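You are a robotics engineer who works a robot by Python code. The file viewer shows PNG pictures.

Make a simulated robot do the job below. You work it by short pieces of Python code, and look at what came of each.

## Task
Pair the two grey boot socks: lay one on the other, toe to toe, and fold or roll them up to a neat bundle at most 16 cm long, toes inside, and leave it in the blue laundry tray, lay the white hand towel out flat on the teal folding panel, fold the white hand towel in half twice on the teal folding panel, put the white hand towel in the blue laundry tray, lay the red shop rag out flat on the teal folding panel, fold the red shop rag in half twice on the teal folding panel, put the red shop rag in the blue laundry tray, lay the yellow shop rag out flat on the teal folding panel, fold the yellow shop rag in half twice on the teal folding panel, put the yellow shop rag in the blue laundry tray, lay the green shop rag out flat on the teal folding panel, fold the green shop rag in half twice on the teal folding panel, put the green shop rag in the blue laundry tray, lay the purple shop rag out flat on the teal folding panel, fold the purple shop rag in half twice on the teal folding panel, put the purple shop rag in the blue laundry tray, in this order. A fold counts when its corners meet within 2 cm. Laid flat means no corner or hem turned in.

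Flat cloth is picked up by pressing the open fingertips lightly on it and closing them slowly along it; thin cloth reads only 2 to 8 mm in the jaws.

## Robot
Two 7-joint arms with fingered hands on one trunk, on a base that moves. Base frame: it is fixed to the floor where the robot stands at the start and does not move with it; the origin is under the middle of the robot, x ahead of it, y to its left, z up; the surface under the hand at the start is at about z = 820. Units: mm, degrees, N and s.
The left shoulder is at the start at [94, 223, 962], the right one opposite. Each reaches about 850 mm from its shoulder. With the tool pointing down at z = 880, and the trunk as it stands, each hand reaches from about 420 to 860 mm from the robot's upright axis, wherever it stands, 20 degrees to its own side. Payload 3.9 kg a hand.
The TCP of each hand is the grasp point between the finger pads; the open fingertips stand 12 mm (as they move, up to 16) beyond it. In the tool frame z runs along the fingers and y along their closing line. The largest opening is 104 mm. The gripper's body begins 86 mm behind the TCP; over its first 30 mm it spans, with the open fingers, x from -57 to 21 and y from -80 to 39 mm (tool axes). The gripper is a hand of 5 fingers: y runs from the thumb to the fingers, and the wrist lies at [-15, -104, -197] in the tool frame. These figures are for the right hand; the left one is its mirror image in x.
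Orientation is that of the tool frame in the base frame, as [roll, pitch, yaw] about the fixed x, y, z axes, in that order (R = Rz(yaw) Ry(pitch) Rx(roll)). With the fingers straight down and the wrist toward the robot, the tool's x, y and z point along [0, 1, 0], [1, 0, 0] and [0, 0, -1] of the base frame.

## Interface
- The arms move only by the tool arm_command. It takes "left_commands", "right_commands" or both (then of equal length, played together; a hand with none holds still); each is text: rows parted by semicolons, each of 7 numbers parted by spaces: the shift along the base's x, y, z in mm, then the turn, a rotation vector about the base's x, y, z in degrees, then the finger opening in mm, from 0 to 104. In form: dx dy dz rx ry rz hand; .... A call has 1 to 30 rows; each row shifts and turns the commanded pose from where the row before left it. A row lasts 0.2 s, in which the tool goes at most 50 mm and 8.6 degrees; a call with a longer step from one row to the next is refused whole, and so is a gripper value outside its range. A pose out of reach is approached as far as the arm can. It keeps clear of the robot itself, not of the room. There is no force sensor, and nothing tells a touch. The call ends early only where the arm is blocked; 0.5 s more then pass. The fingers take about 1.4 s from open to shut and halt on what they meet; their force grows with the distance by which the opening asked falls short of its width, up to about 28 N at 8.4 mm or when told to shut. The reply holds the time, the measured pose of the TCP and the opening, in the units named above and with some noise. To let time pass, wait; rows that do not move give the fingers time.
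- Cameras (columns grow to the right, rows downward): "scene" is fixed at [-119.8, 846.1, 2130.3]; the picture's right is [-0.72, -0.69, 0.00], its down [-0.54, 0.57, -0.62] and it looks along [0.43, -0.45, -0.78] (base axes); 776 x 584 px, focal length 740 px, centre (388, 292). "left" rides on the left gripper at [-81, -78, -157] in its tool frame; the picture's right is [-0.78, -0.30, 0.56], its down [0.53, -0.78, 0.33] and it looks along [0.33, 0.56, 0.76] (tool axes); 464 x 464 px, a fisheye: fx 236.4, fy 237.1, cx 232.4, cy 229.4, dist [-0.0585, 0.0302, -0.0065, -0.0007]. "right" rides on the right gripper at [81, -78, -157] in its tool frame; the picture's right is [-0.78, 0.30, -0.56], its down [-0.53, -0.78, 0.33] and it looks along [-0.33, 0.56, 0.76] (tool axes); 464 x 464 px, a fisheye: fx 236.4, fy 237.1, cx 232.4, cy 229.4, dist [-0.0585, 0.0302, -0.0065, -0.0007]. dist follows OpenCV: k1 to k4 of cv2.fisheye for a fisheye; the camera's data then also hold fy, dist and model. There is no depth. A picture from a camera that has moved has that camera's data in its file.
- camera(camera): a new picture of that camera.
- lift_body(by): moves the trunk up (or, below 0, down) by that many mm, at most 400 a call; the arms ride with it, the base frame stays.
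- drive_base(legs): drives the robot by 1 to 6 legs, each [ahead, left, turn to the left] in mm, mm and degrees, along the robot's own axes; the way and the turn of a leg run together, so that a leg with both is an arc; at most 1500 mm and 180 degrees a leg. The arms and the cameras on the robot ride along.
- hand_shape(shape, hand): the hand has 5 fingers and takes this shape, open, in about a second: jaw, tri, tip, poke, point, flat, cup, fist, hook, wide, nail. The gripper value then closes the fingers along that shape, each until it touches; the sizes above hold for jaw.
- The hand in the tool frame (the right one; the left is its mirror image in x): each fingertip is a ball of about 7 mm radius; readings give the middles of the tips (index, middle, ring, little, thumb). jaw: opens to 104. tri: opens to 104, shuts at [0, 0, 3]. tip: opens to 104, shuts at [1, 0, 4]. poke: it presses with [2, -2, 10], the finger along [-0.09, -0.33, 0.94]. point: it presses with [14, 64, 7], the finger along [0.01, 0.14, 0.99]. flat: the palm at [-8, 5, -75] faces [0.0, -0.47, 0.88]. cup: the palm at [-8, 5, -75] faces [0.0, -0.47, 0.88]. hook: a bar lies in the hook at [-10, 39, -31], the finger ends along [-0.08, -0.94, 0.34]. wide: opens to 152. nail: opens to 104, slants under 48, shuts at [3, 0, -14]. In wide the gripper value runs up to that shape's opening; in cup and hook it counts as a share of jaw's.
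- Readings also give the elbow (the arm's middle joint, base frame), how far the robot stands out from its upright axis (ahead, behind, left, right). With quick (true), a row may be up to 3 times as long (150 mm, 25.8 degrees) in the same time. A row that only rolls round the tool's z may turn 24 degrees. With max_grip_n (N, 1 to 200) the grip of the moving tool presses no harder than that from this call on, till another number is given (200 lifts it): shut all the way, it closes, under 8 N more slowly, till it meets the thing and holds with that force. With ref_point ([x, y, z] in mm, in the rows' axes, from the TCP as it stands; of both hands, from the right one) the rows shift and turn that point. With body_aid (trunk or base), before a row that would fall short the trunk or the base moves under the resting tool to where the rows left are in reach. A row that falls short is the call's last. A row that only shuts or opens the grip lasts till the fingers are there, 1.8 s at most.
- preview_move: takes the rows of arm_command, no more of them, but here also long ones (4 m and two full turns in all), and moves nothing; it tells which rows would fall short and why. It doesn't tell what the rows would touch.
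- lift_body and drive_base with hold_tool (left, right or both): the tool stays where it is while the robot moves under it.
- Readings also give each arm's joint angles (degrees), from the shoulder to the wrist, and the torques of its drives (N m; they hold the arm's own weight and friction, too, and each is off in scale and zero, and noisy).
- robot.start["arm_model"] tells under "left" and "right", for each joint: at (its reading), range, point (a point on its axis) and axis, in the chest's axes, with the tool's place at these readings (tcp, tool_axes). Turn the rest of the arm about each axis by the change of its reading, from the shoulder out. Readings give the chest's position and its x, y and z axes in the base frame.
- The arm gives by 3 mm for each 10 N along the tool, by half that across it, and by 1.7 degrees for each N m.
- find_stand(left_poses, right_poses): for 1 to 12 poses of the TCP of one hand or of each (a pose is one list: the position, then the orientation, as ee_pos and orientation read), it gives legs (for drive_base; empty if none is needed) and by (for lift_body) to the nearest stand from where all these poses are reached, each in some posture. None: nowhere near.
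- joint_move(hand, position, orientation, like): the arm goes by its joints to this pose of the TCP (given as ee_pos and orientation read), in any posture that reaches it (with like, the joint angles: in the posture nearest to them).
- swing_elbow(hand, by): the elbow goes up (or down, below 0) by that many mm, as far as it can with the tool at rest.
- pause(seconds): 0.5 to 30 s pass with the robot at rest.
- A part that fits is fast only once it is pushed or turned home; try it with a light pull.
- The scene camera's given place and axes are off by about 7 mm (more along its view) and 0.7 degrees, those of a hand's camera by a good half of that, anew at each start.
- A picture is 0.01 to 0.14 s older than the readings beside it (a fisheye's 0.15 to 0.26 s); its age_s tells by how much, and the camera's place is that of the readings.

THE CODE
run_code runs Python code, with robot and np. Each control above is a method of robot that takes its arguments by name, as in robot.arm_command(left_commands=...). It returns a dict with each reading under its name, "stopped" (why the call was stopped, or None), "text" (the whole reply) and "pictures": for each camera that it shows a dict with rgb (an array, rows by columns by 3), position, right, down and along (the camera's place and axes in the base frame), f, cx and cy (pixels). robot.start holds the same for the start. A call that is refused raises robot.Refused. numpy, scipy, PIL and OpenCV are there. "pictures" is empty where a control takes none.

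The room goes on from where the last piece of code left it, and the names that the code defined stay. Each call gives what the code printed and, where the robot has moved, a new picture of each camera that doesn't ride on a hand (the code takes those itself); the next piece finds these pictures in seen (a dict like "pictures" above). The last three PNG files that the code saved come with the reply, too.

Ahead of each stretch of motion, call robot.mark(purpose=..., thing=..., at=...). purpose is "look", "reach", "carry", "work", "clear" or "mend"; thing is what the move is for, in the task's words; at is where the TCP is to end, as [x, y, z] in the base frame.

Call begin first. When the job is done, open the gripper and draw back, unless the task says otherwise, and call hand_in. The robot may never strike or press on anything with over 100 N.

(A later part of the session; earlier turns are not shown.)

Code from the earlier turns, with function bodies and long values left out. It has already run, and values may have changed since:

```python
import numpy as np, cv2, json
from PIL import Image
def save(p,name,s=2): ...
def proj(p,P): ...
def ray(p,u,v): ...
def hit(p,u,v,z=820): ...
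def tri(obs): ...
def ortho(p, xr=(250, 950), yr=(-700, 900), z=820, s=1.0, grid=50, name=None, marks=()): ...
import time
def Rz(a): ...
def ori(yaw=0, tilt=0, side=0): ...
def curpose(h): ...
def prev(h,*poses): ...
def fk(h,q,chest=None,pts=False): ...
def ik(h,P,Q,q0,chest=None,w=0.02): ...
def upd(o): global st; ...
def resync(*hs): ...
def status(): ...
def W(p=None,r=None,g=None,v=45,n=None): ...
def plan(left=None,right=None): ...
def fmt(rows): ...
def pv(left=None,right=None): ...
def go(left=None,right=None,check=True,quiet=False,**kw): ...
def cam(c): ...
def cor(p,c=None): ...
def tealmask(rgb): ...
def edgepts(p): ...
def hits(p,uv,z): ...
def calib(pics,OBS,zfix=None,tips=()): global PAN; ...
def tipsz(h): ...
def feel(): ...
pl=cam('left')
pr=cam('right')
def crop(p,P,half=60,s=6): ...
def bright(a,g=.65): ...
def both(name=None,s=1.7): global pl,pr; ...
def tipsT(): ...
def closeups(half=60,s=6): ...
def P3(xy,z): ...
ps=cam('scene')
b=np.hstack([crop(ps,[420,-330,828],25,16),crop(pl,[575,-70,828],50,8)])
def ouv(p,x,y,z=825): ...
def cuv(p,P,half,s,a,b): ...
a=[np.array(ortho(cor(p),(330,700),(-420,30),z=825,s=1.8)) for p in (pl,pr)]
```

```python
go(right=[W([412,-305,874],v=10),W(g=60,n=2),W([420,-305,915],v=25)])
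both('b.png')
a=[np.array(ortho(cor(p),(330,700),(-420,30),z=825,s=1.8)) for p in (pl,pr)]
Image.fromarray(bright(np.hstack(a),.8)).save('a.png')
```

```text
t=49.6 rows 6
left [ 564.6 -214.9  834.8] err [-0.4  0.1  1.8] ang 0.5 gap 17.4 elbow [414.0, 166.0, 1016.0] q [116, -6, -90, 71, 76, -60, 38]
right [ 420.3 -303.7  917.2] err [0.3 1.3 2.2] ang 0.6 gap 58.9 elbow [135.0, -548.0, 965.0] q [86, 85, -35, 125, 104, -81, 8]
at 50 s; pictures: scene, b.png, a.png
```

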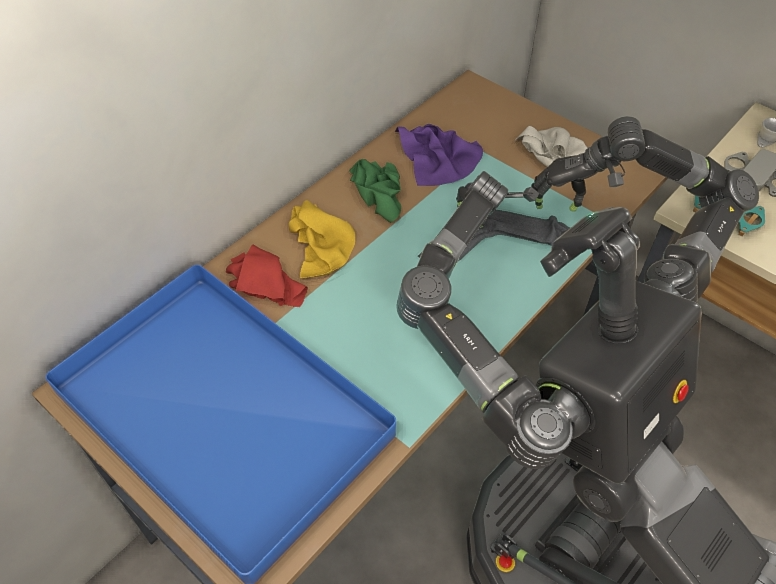

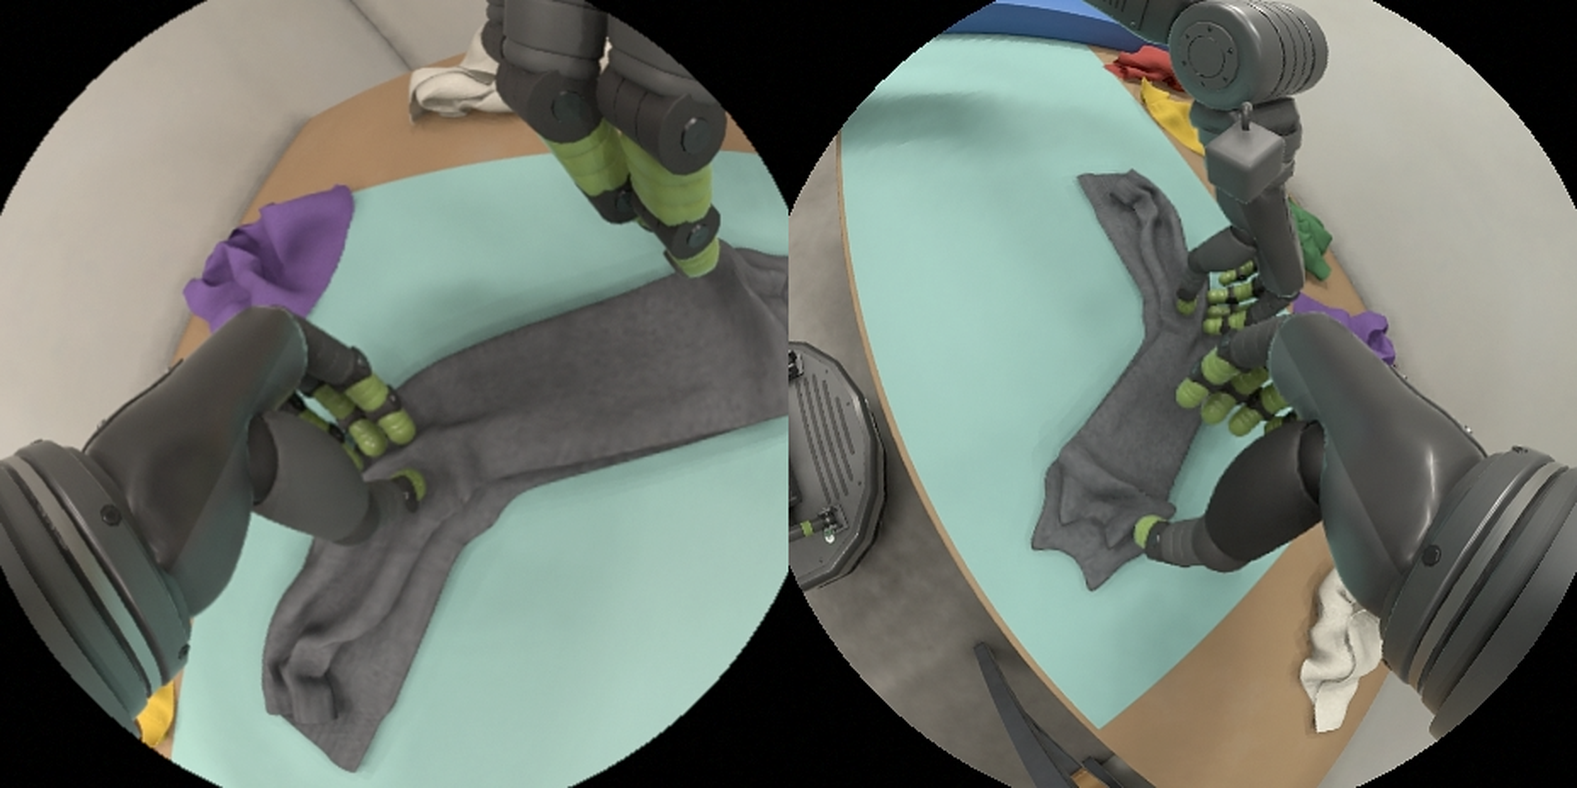

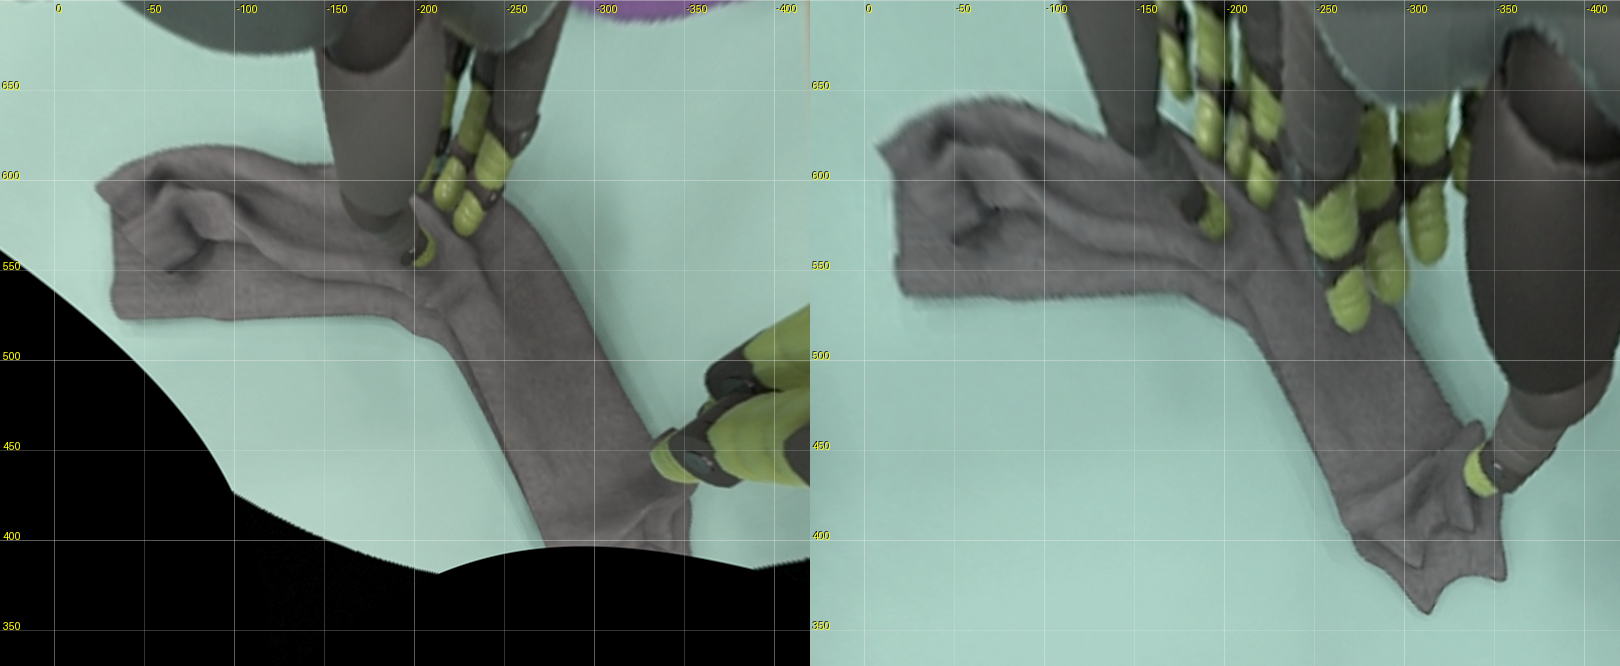

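```python
def both(name=None,s=1.7):
    global pl,pr,ps
    time.sleep(.35);robot.camera(camera='scene')
    pl=cam('left');pr=cam('right');ps=cam('scene');a=np.hstack([pl['rgb'],pr['rgb']])
    if name: save(bright(a,.85),name,s)
def oviews(xr,yr,z=825,s=1.8,which='lr',name='a.png',g=.8,marks=()):
    a=[np.array(ortho(cor({'l':pl,'r':pr,'s':ps}[c]),xr,yr,z=z,s=s,marks=marks)) for c in which]
    Image.fromarray(bright(np.hstack(a),g)).save(name)
ax=np.array([.885,.465]);c=np.array([411,-309.])
robot.mark(purpose='reach',thing='grey boot socks',at=P3(c,831))
go(right=[W(P3(c,855),ori(27,3),62),W(P3(c,831),v=12),W(P3(c+ax*26,831),g=0,n=7),W(n=2)]);feel();tipsT()
robot.mark(purpose='work',thing='grey boot socks',at=[512,-247,852])
go(left=[W([565,-205,870]),W([560,-40,920],ori(-70,2),60)],right=[W(P3(c+ax*32,858),v=15),W(P3(c+ax*58,878))])
both('b.png');oviews((330,700),(-420,30))
```

```text
t=52.6 rows 13
left [ 564.4 -214.7  834.8] err [-0.6  0.3  1.8] ang 0.5 gap 16.1 elbow [414.0, 166.0, 1012.0] q [116, -6, -90, 71, 76, -60, 38]
right [ 436.  -298.   835.1] err [ 2.  -1.1  4.1] ang 0.8 gap 0.0 elbow [108.0, -550.0, 970.0] q [79, 91, -48, 133, 88, -61, 18]
left cmdz 833.0 z 834.8 tips [824.7 824.8 826.4 840.  825.4] gap 16.1 tq [13.56, 1.57, 3.89, 0.24, -0.27, -0.16, -0.09]
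right cmdz 831.0 z 835.1 tips [823.6 824.5 828.1 840.6 822.5] gap 0.0 tq [1.73, 6.07, 3.85, -0.51, -0.02, -0.61, -0.16]
[[-5.9, 13.8, 3.5], [11.2, 15.2, 3.4], [27.1, 9.6, 1.6], [42.0, 11.5, -12.0], [-0.1, -13.6, 2.0]] [[7.5, 4.6, 4.8], [-11.6, 6.9, 4.0], [-28.1, 1.0, 0.0], [-43.0, 2.4, -12.4], [0.9, -13.3, 4.7]]
t=54.5 rows 6
left [559.8 -38.7 920.8] err [-0.2  1.3  0.8] ang 0.5 gap 56.6 elbow [404.0, 323.0, 1015.0] q [115, 22, -74, 86, 99, -70, -4]
right [ 463.5 -281.   878.7] err [1.2 1.  0.7] ang 0.4 gap 0.0 elbow [165.0, -542.0, 950.0] q [85, 79, -43, 127, 89, -75, 20]
at 55 s; pictures: scene, b.png, a.png
```

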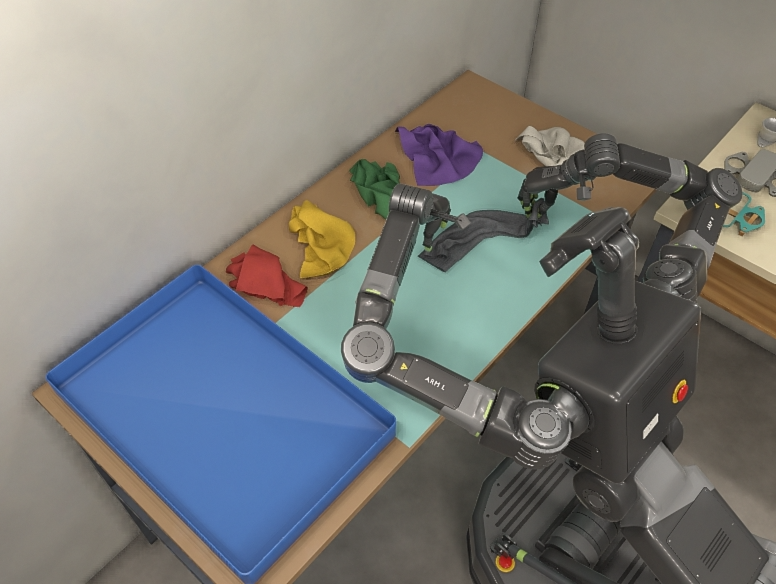

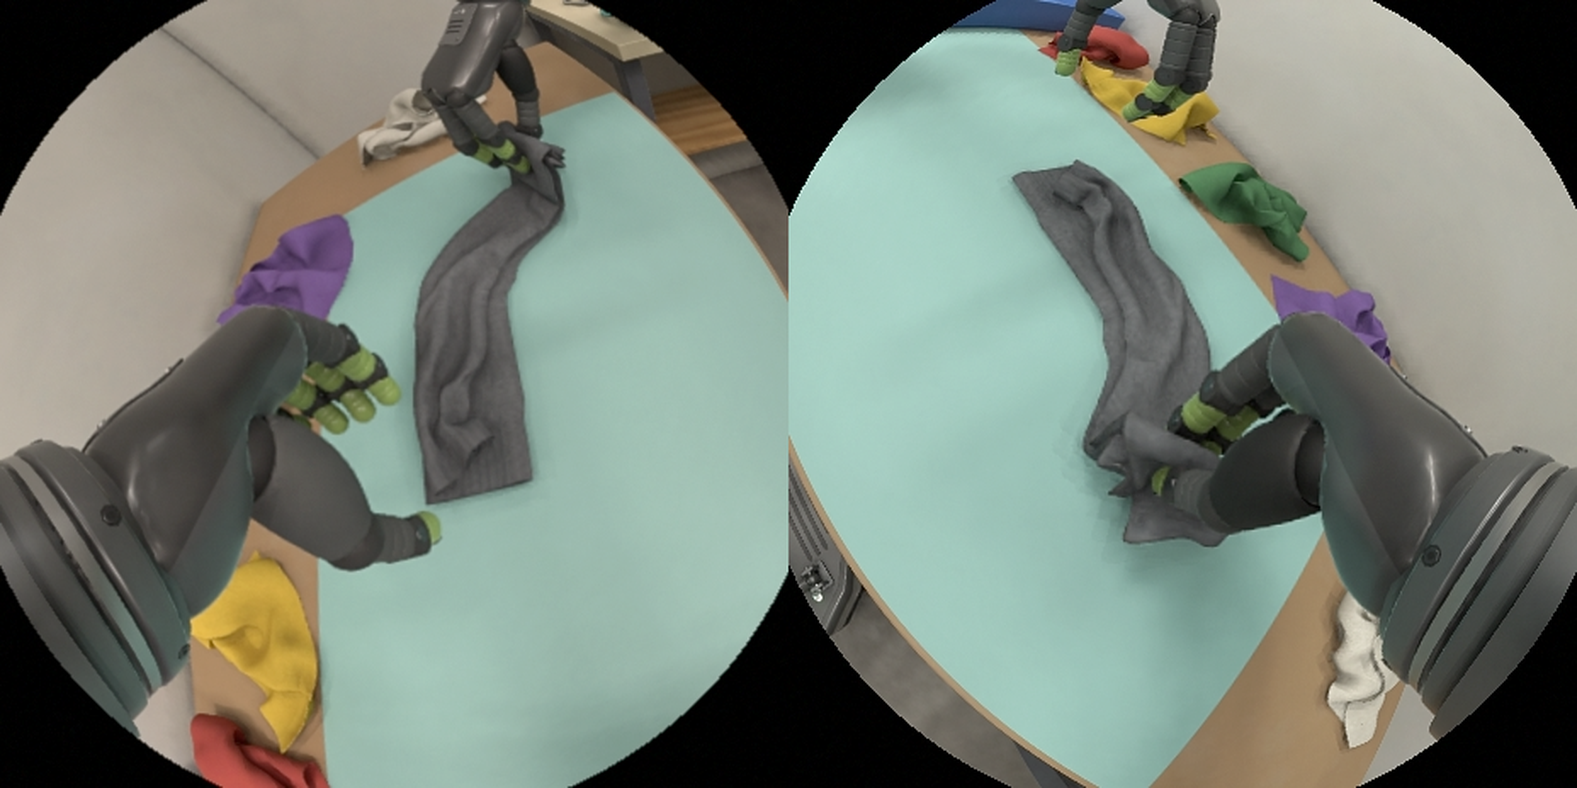

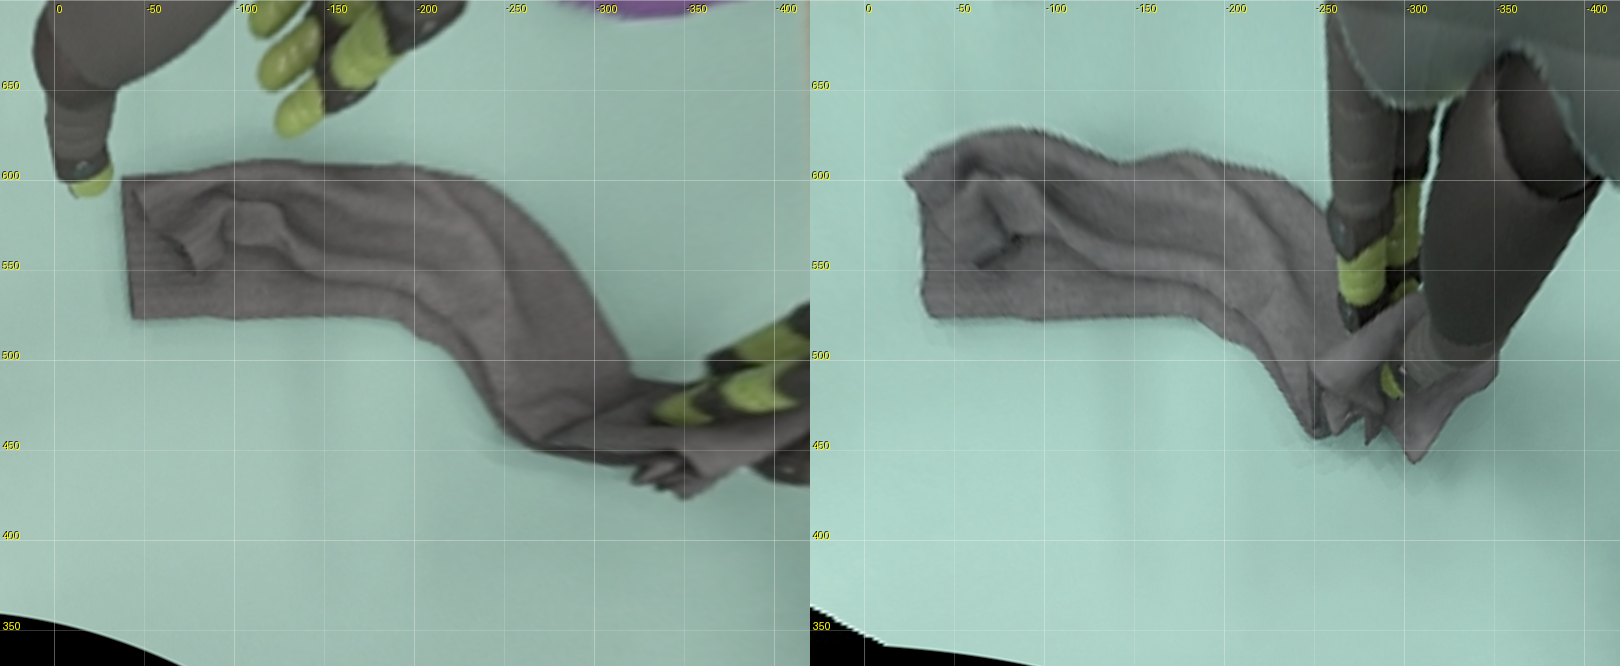

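```python
go(right=[W([497,-260,878],v=20),W([528,-242,866],v=18),W([530,-241,850],v=16),W(g=40,n=2),W([520,-250,900],v=25),W([470,-285,915],g=60)])
both('b.png');oviews((380,700),(-380,0),s=2.1)
```

```text
t=59.3 rows 15
left [560.1 -39.  920.5] err [0.1 1.  0.5] ang 0.2 gap 58.9 elbow [404.0, 323.0, 1015.0] q [115, 22, -74, 86, 99, -70, -4]
right [ 472.1 -283.5  915.4] err [2.1 1.5 0.4] ang 0.4 gap 57.8 elbow [196.0, -533.0, 949.0] q [89, 74, -39, 122, 91, -83, 20]
at 59 s; pictures: scene, b.png, a.png
```

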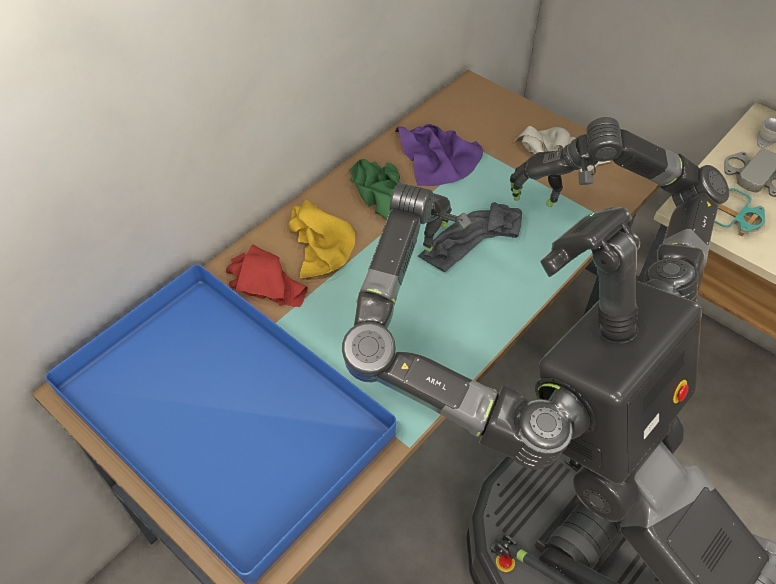

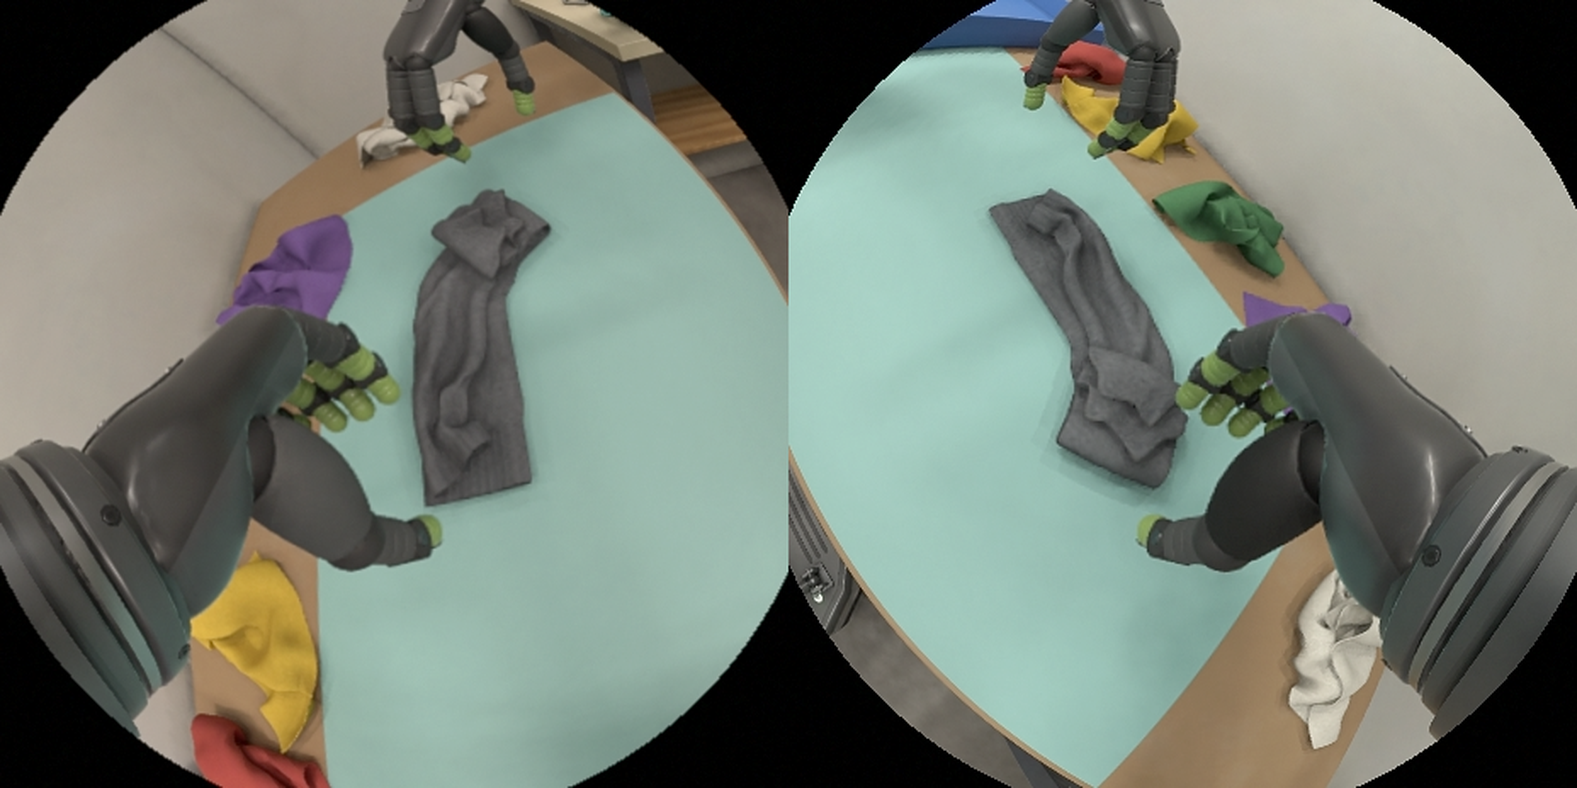

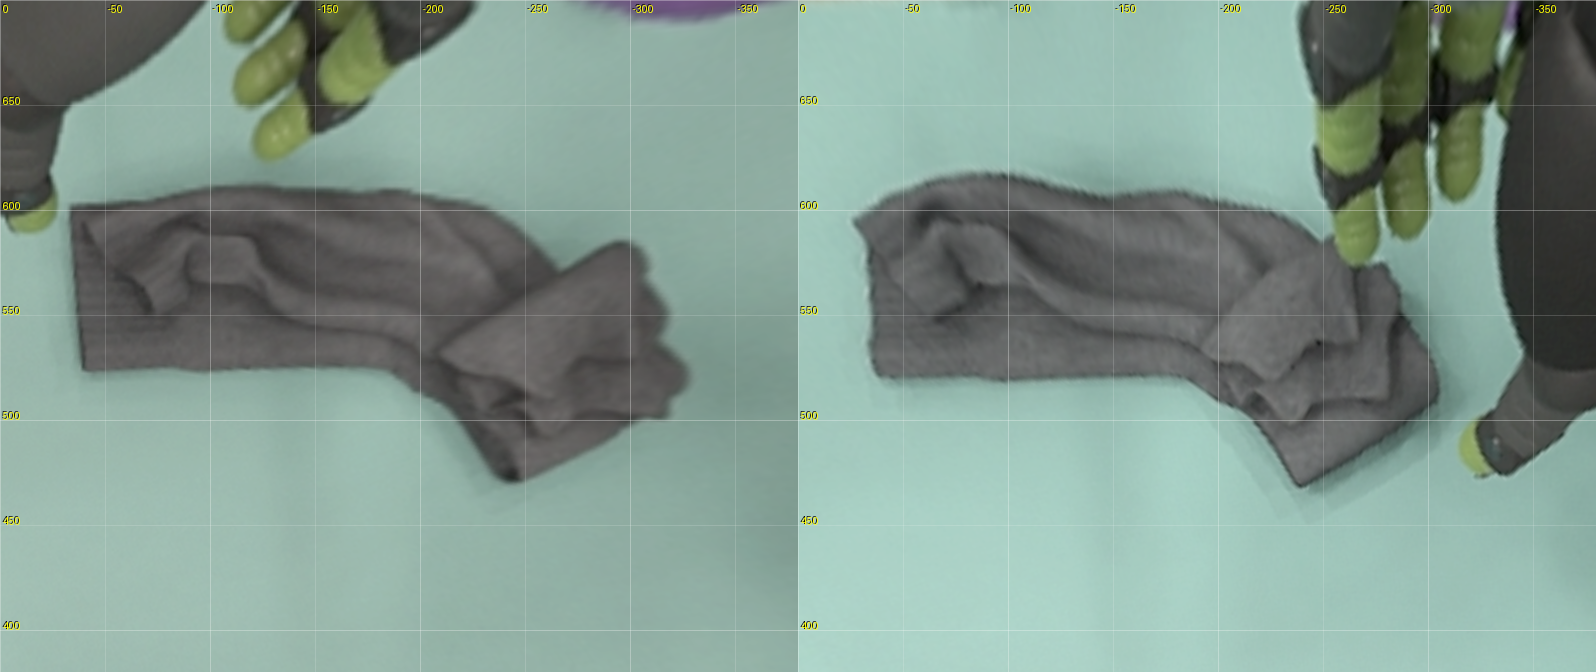

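```python
ax=np.array([.839,.545]);c=np.array([503,-264.])
robot.mark(purpose='work',thing='grey boot socks',at=[562,-168,862])
go(right=[W(P3(c-ax*3,870),ori(33,10),44),W(P3(c,839),v=14),W(P3(c+ax*6,838),g=0,n=6),W(n=1),W(P3(c+ax*14,865),v=14),W([535,-232,895],ori(55,5),v=22)]);tipsT()
both('b.png');oviews((380,700),(-380,0),s=2.1)
```

```text
t=64.7 rows 18
left [559.8 -38.7 920.1] err [-0.2  1.3  0.1] ang 0.2 gap 58.9 elbow [404.0, 323.0, 1015.0] q [115, 22, -74, 86, 99, -70, -3]
right [ 539.  -231.8  893.9] err [ 4.   0.2 -1.1] ang 0.3 gap 11.6 elbow [274.0, -496.0, 921.0] q [90, 58, -44, 104, 97, -81, -11]
[[-6.7, 36.9, 4.3], [11.4, 36.9, 3.3], [27.0, 38.0, 0.1], [44.0, 40.3, -12.0], [-0.9, -37.4, 3.3]] [[6.0, 13.0, 3.6], [-11.4, 12.1, 3.3], [-27.0, 7.9, 0.7], [-43.0, 9.9, -12.3], [2.3, -8.2, 0.7]]
at 65 s; pictures: scene, b.png, a.png
```

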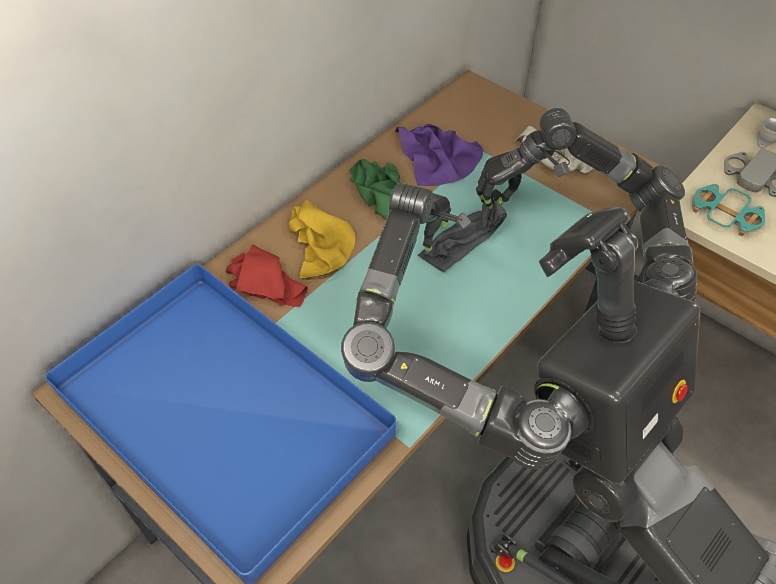

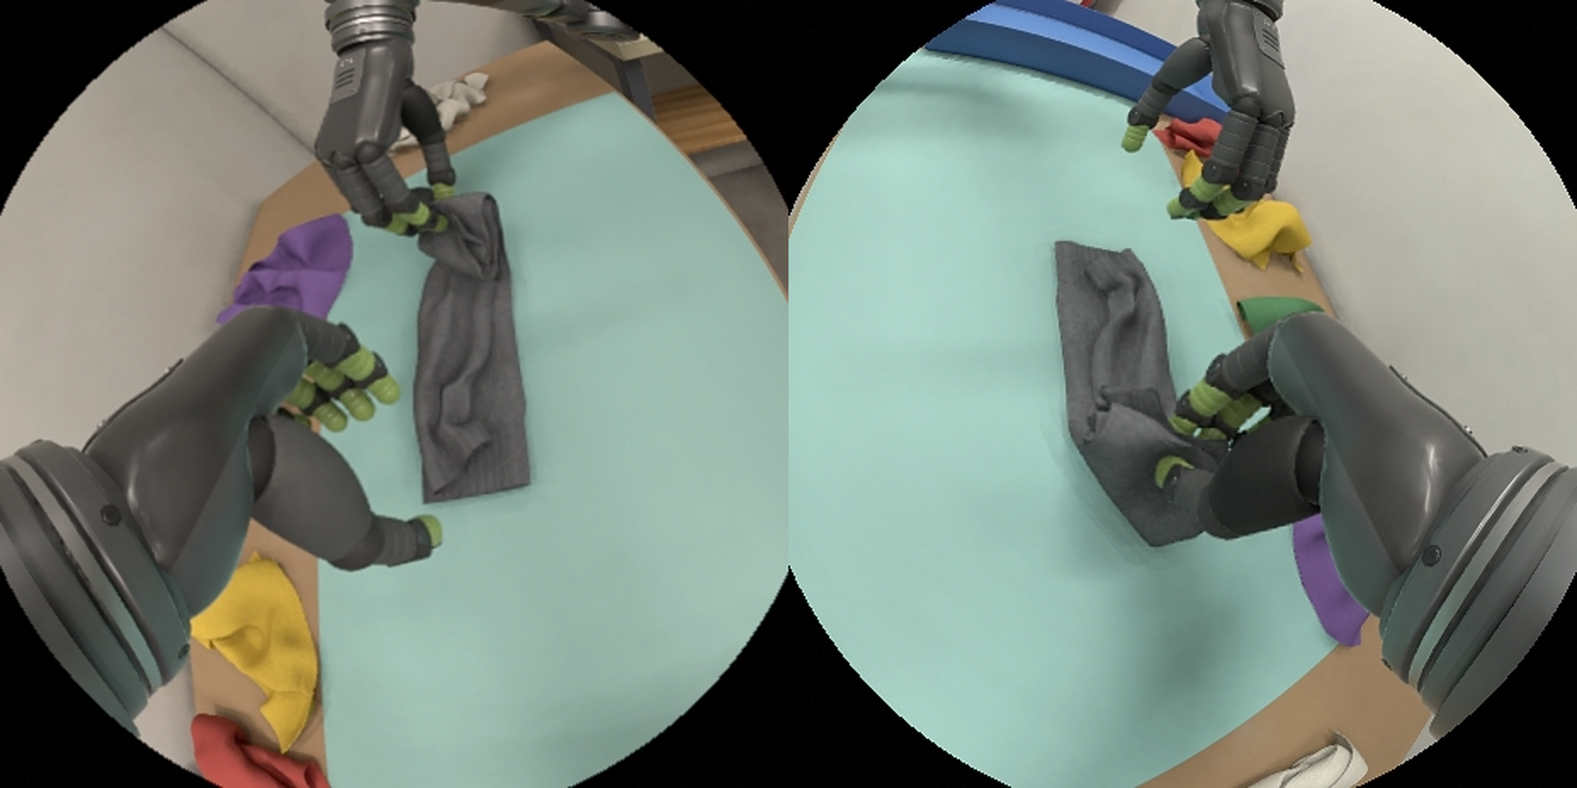

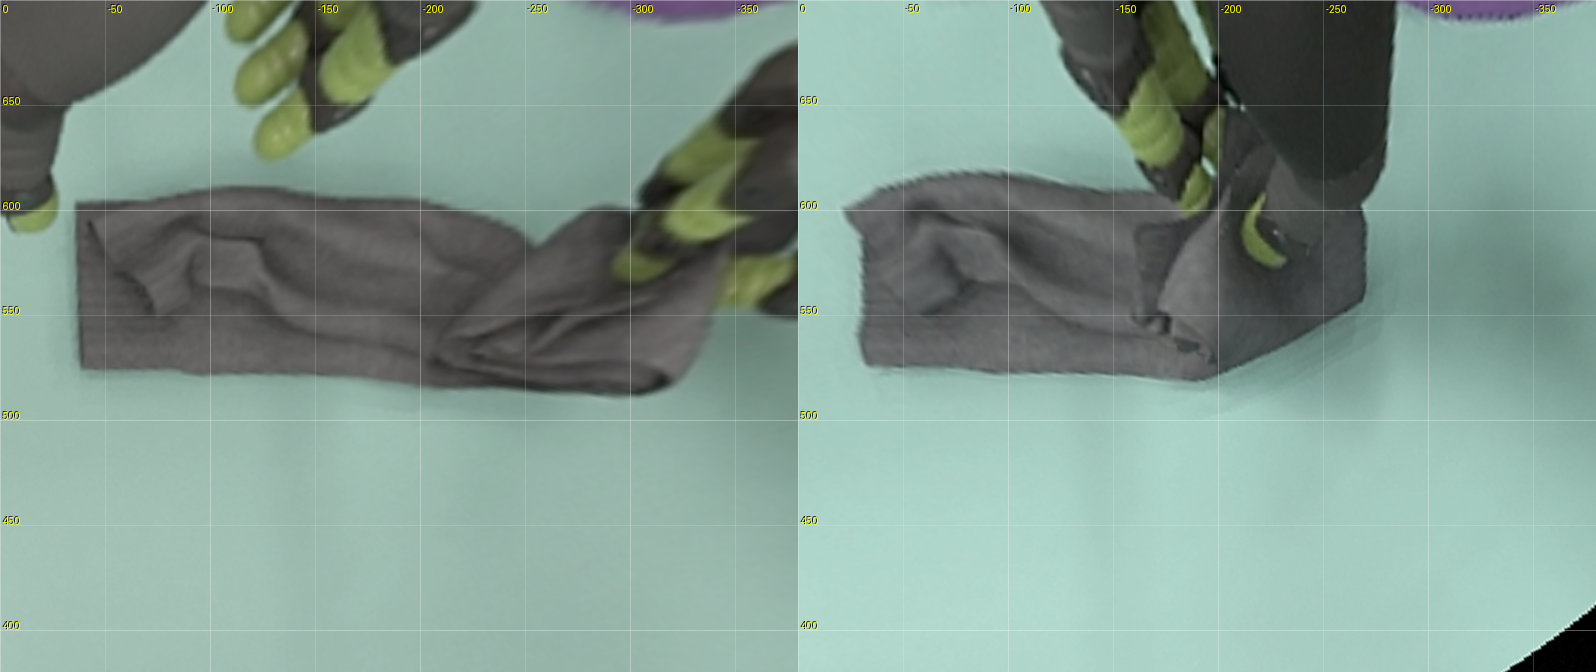

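```python
go(right=[W([556,-195,890],ori(78,2),v=20),W([566,-165,868],ori(90,0),v=18),W([566,-160,856],v=12),W(g=36,n=2),W([560,-185,910],v=25),W([520,-290,950],ori(50,2),g=40)],
   left=[W([562,-5,915],ori(-80,2),44),None,None,None,None,W([562,-45,890],ori(-88,3),44)])
both('b.png');oviews((380,700),(-380,0),s=2.1)
```

```text
t=69.8 rows 18
left [562.4 -43.7 889.3] err [ 0.4  1.3 -0.7] ang 0.2 gap 43.9 elbow [410.0, 309.0, 981.0] q [110, 18, -71, 78, 107, -74, -27]
right [ 520.1 -291.3  950.8] err [ 0.1 -1.3  0.8] ang 0.4 gap 39.4 elbow [259.0, -505.0, 951.0] q [99, 62, -43, 100, 101, -91, -10]
at 70 s; pictures: scene, b.png, a.png
```

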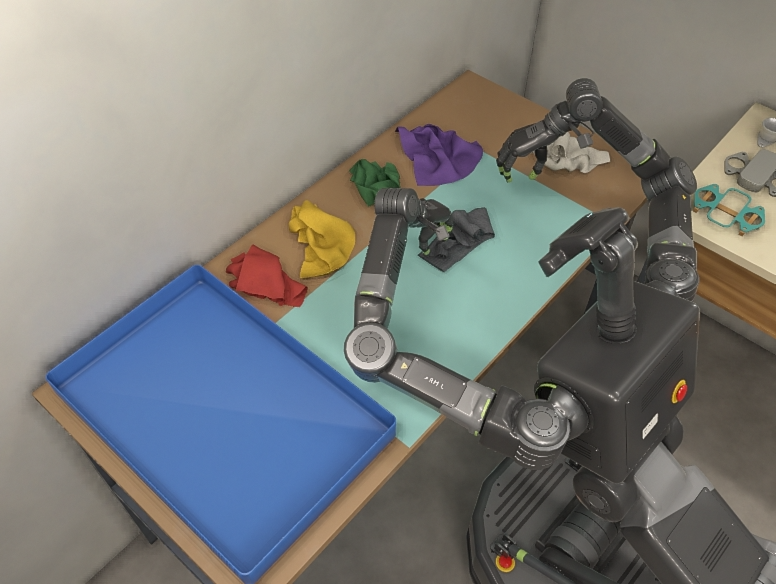

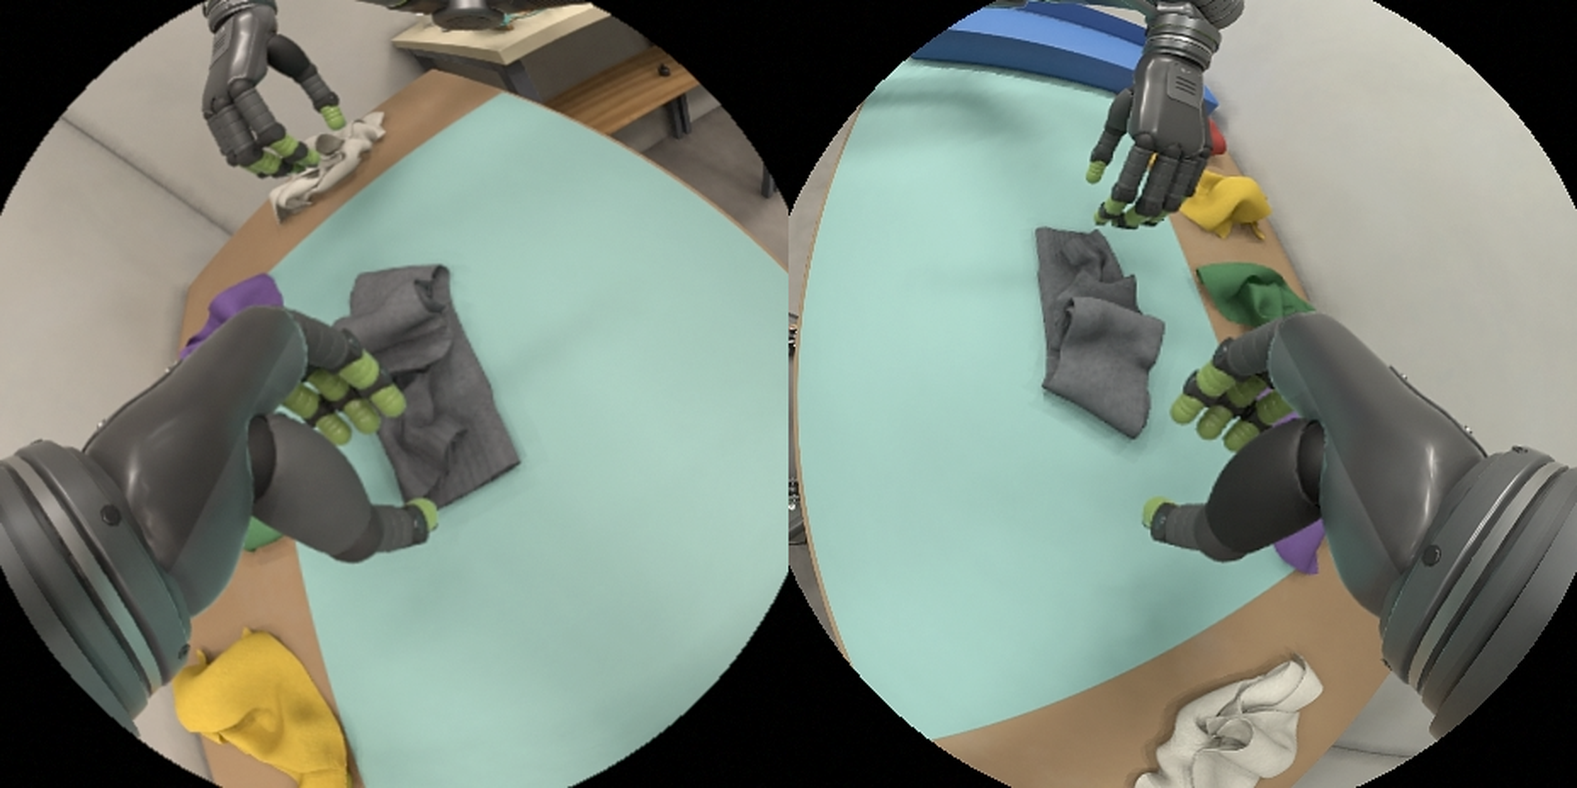

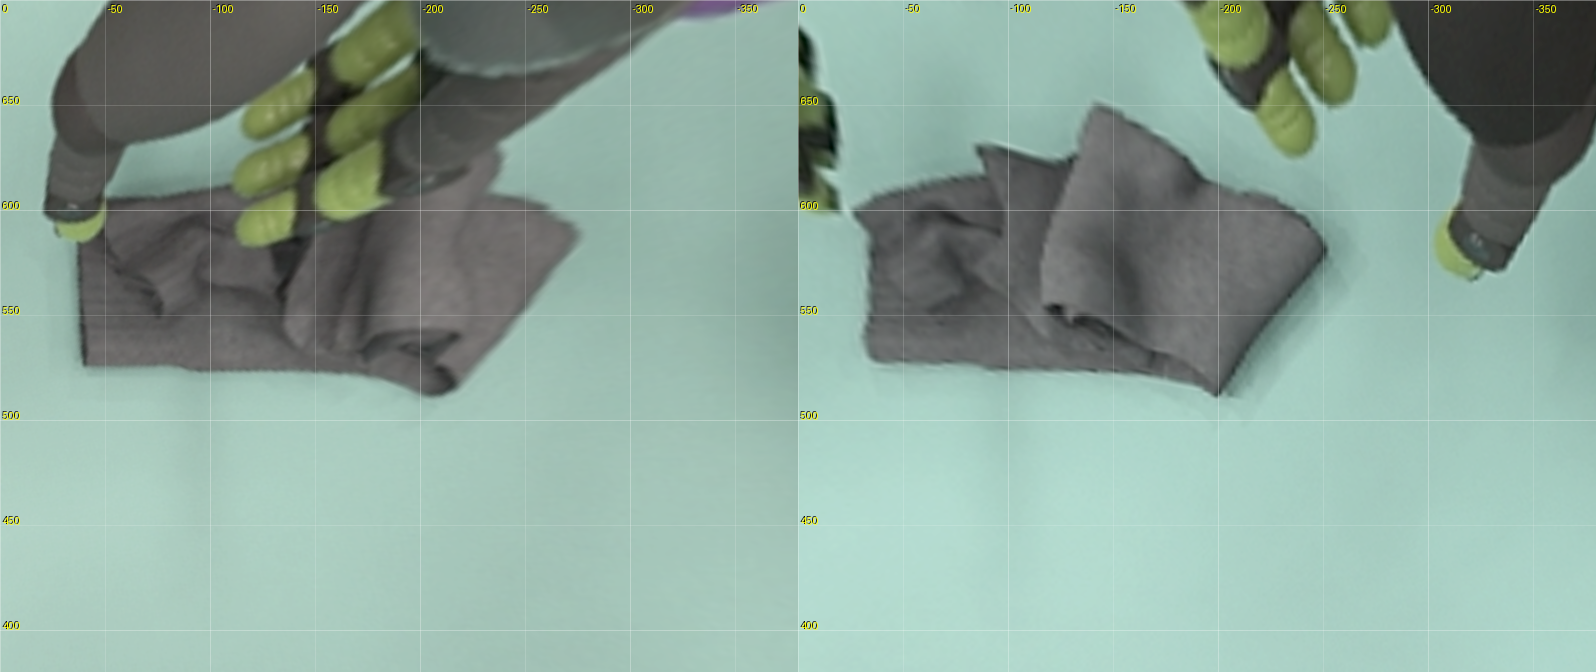

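```python
ax=np.array([.6,.79]);c=np.array([558,-217.])
robot.mark(purpose='work',thing='grey boot socks',at=[565,-80,862])
go(right=[W(P3(c-ax*4,872),ori(55,7),46),W(P3(c,836),v=14),W(P3(c+ax*6,836),g=0,n=6),W(n=1),W(P3(c+ax*14,868),v=16),W([568,-168,900],ori(75,4),v=22)],
   left=[W([545,120,930],ori(-65,2),60)]);tipsT()
both('b.png');oviews((420,700),(-300,50),s=2.1)
```

```text
t=75.0 rows 20
left [545.6 121.6 927.9] err [ 0.6  1.6 -2.1] ang 0.3 gap 58.7 elbow [336.0, 442.0, 996.0] q [114, 45, -69, 98, 105, -76, -10]
right [ 568.5 -168.2  901.2] err [ 0.5 -0.2  1.2] ang 0.2 gap 0.2 elbow [342.0, -433.0, 926.0] q [96, 43, -48, 89, 102, -88, -29]
[[-5.9, 37.4, 4.5], [11.5, 37.1, 4.5], [26.8, 37.0, 1.4], [41.6, 39.4, -11.7], [0.7, -38.6, 2.7]] [[6.4, 7.1, 5.2], [-11.4, 6.4, 4.7], [-27.3, 0.7, 1.3], [-42.0, 2.1, -12.3], [2.4, -11.3, 5.6]]
at 75 s; pictures: scene, b.png, a.png
```

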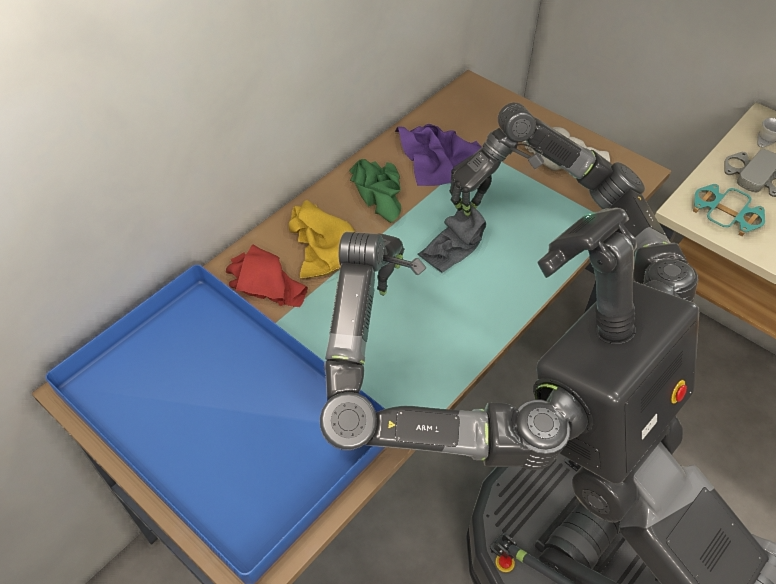

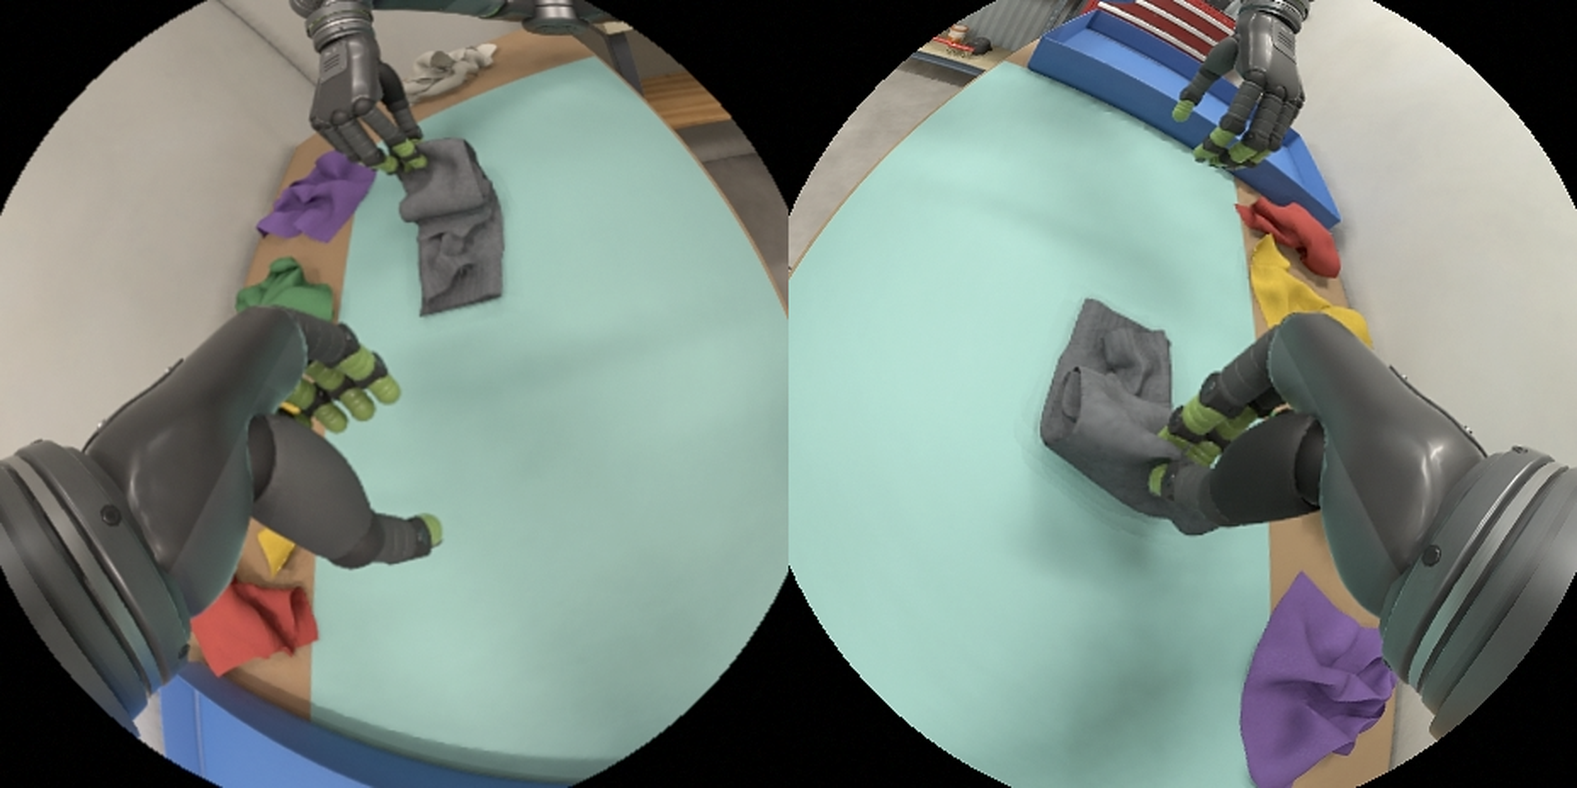

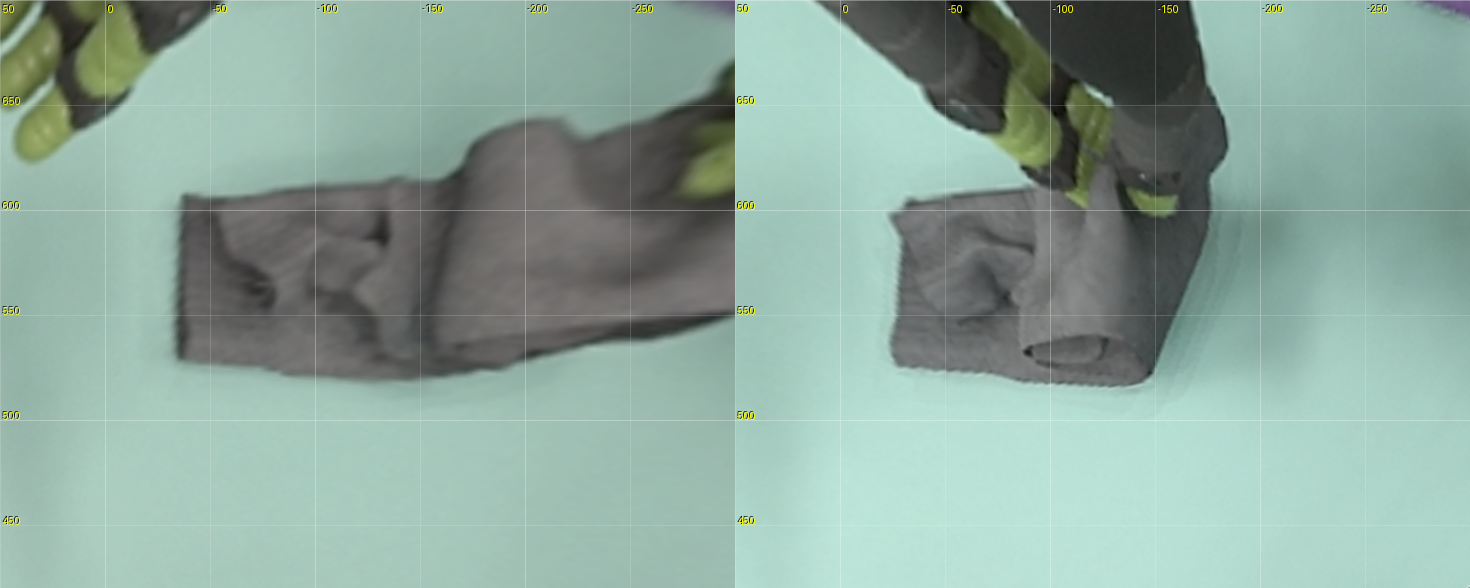

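```python
go(right=[W([570,-120,900],ori(90,2),v=18),W([571,-82,882],ori(97,0),v=15),W([571,-66,858],v=14),W(g=36,n=2),W([568,-85,915],v=25),W([520,-260,970],ori(45,2),g=50)]);
both('b.png');oviews((440,700),(-250,50),s=1.8,which='lrs',z=835)
```

```text
t=80.4 rows 21
left [545.4 121.2 927.8] err [ 0.4  1.2 -2.2] ang 0.3 gap 58.7 elbow [337.0, 442.0, 997.0] q [114, 45, -69, 97, 105, -76, -10]
right [ 524.5 -258.3  971.3] err [4.5 1.7 1.3] ang 0.7 gap 49.0 elbow [276.0, -495.0, 965.0] q [103, 58, -45, 102, 98, -91, 0]
at 80 s; pictures: scene, b.png, a.png
```

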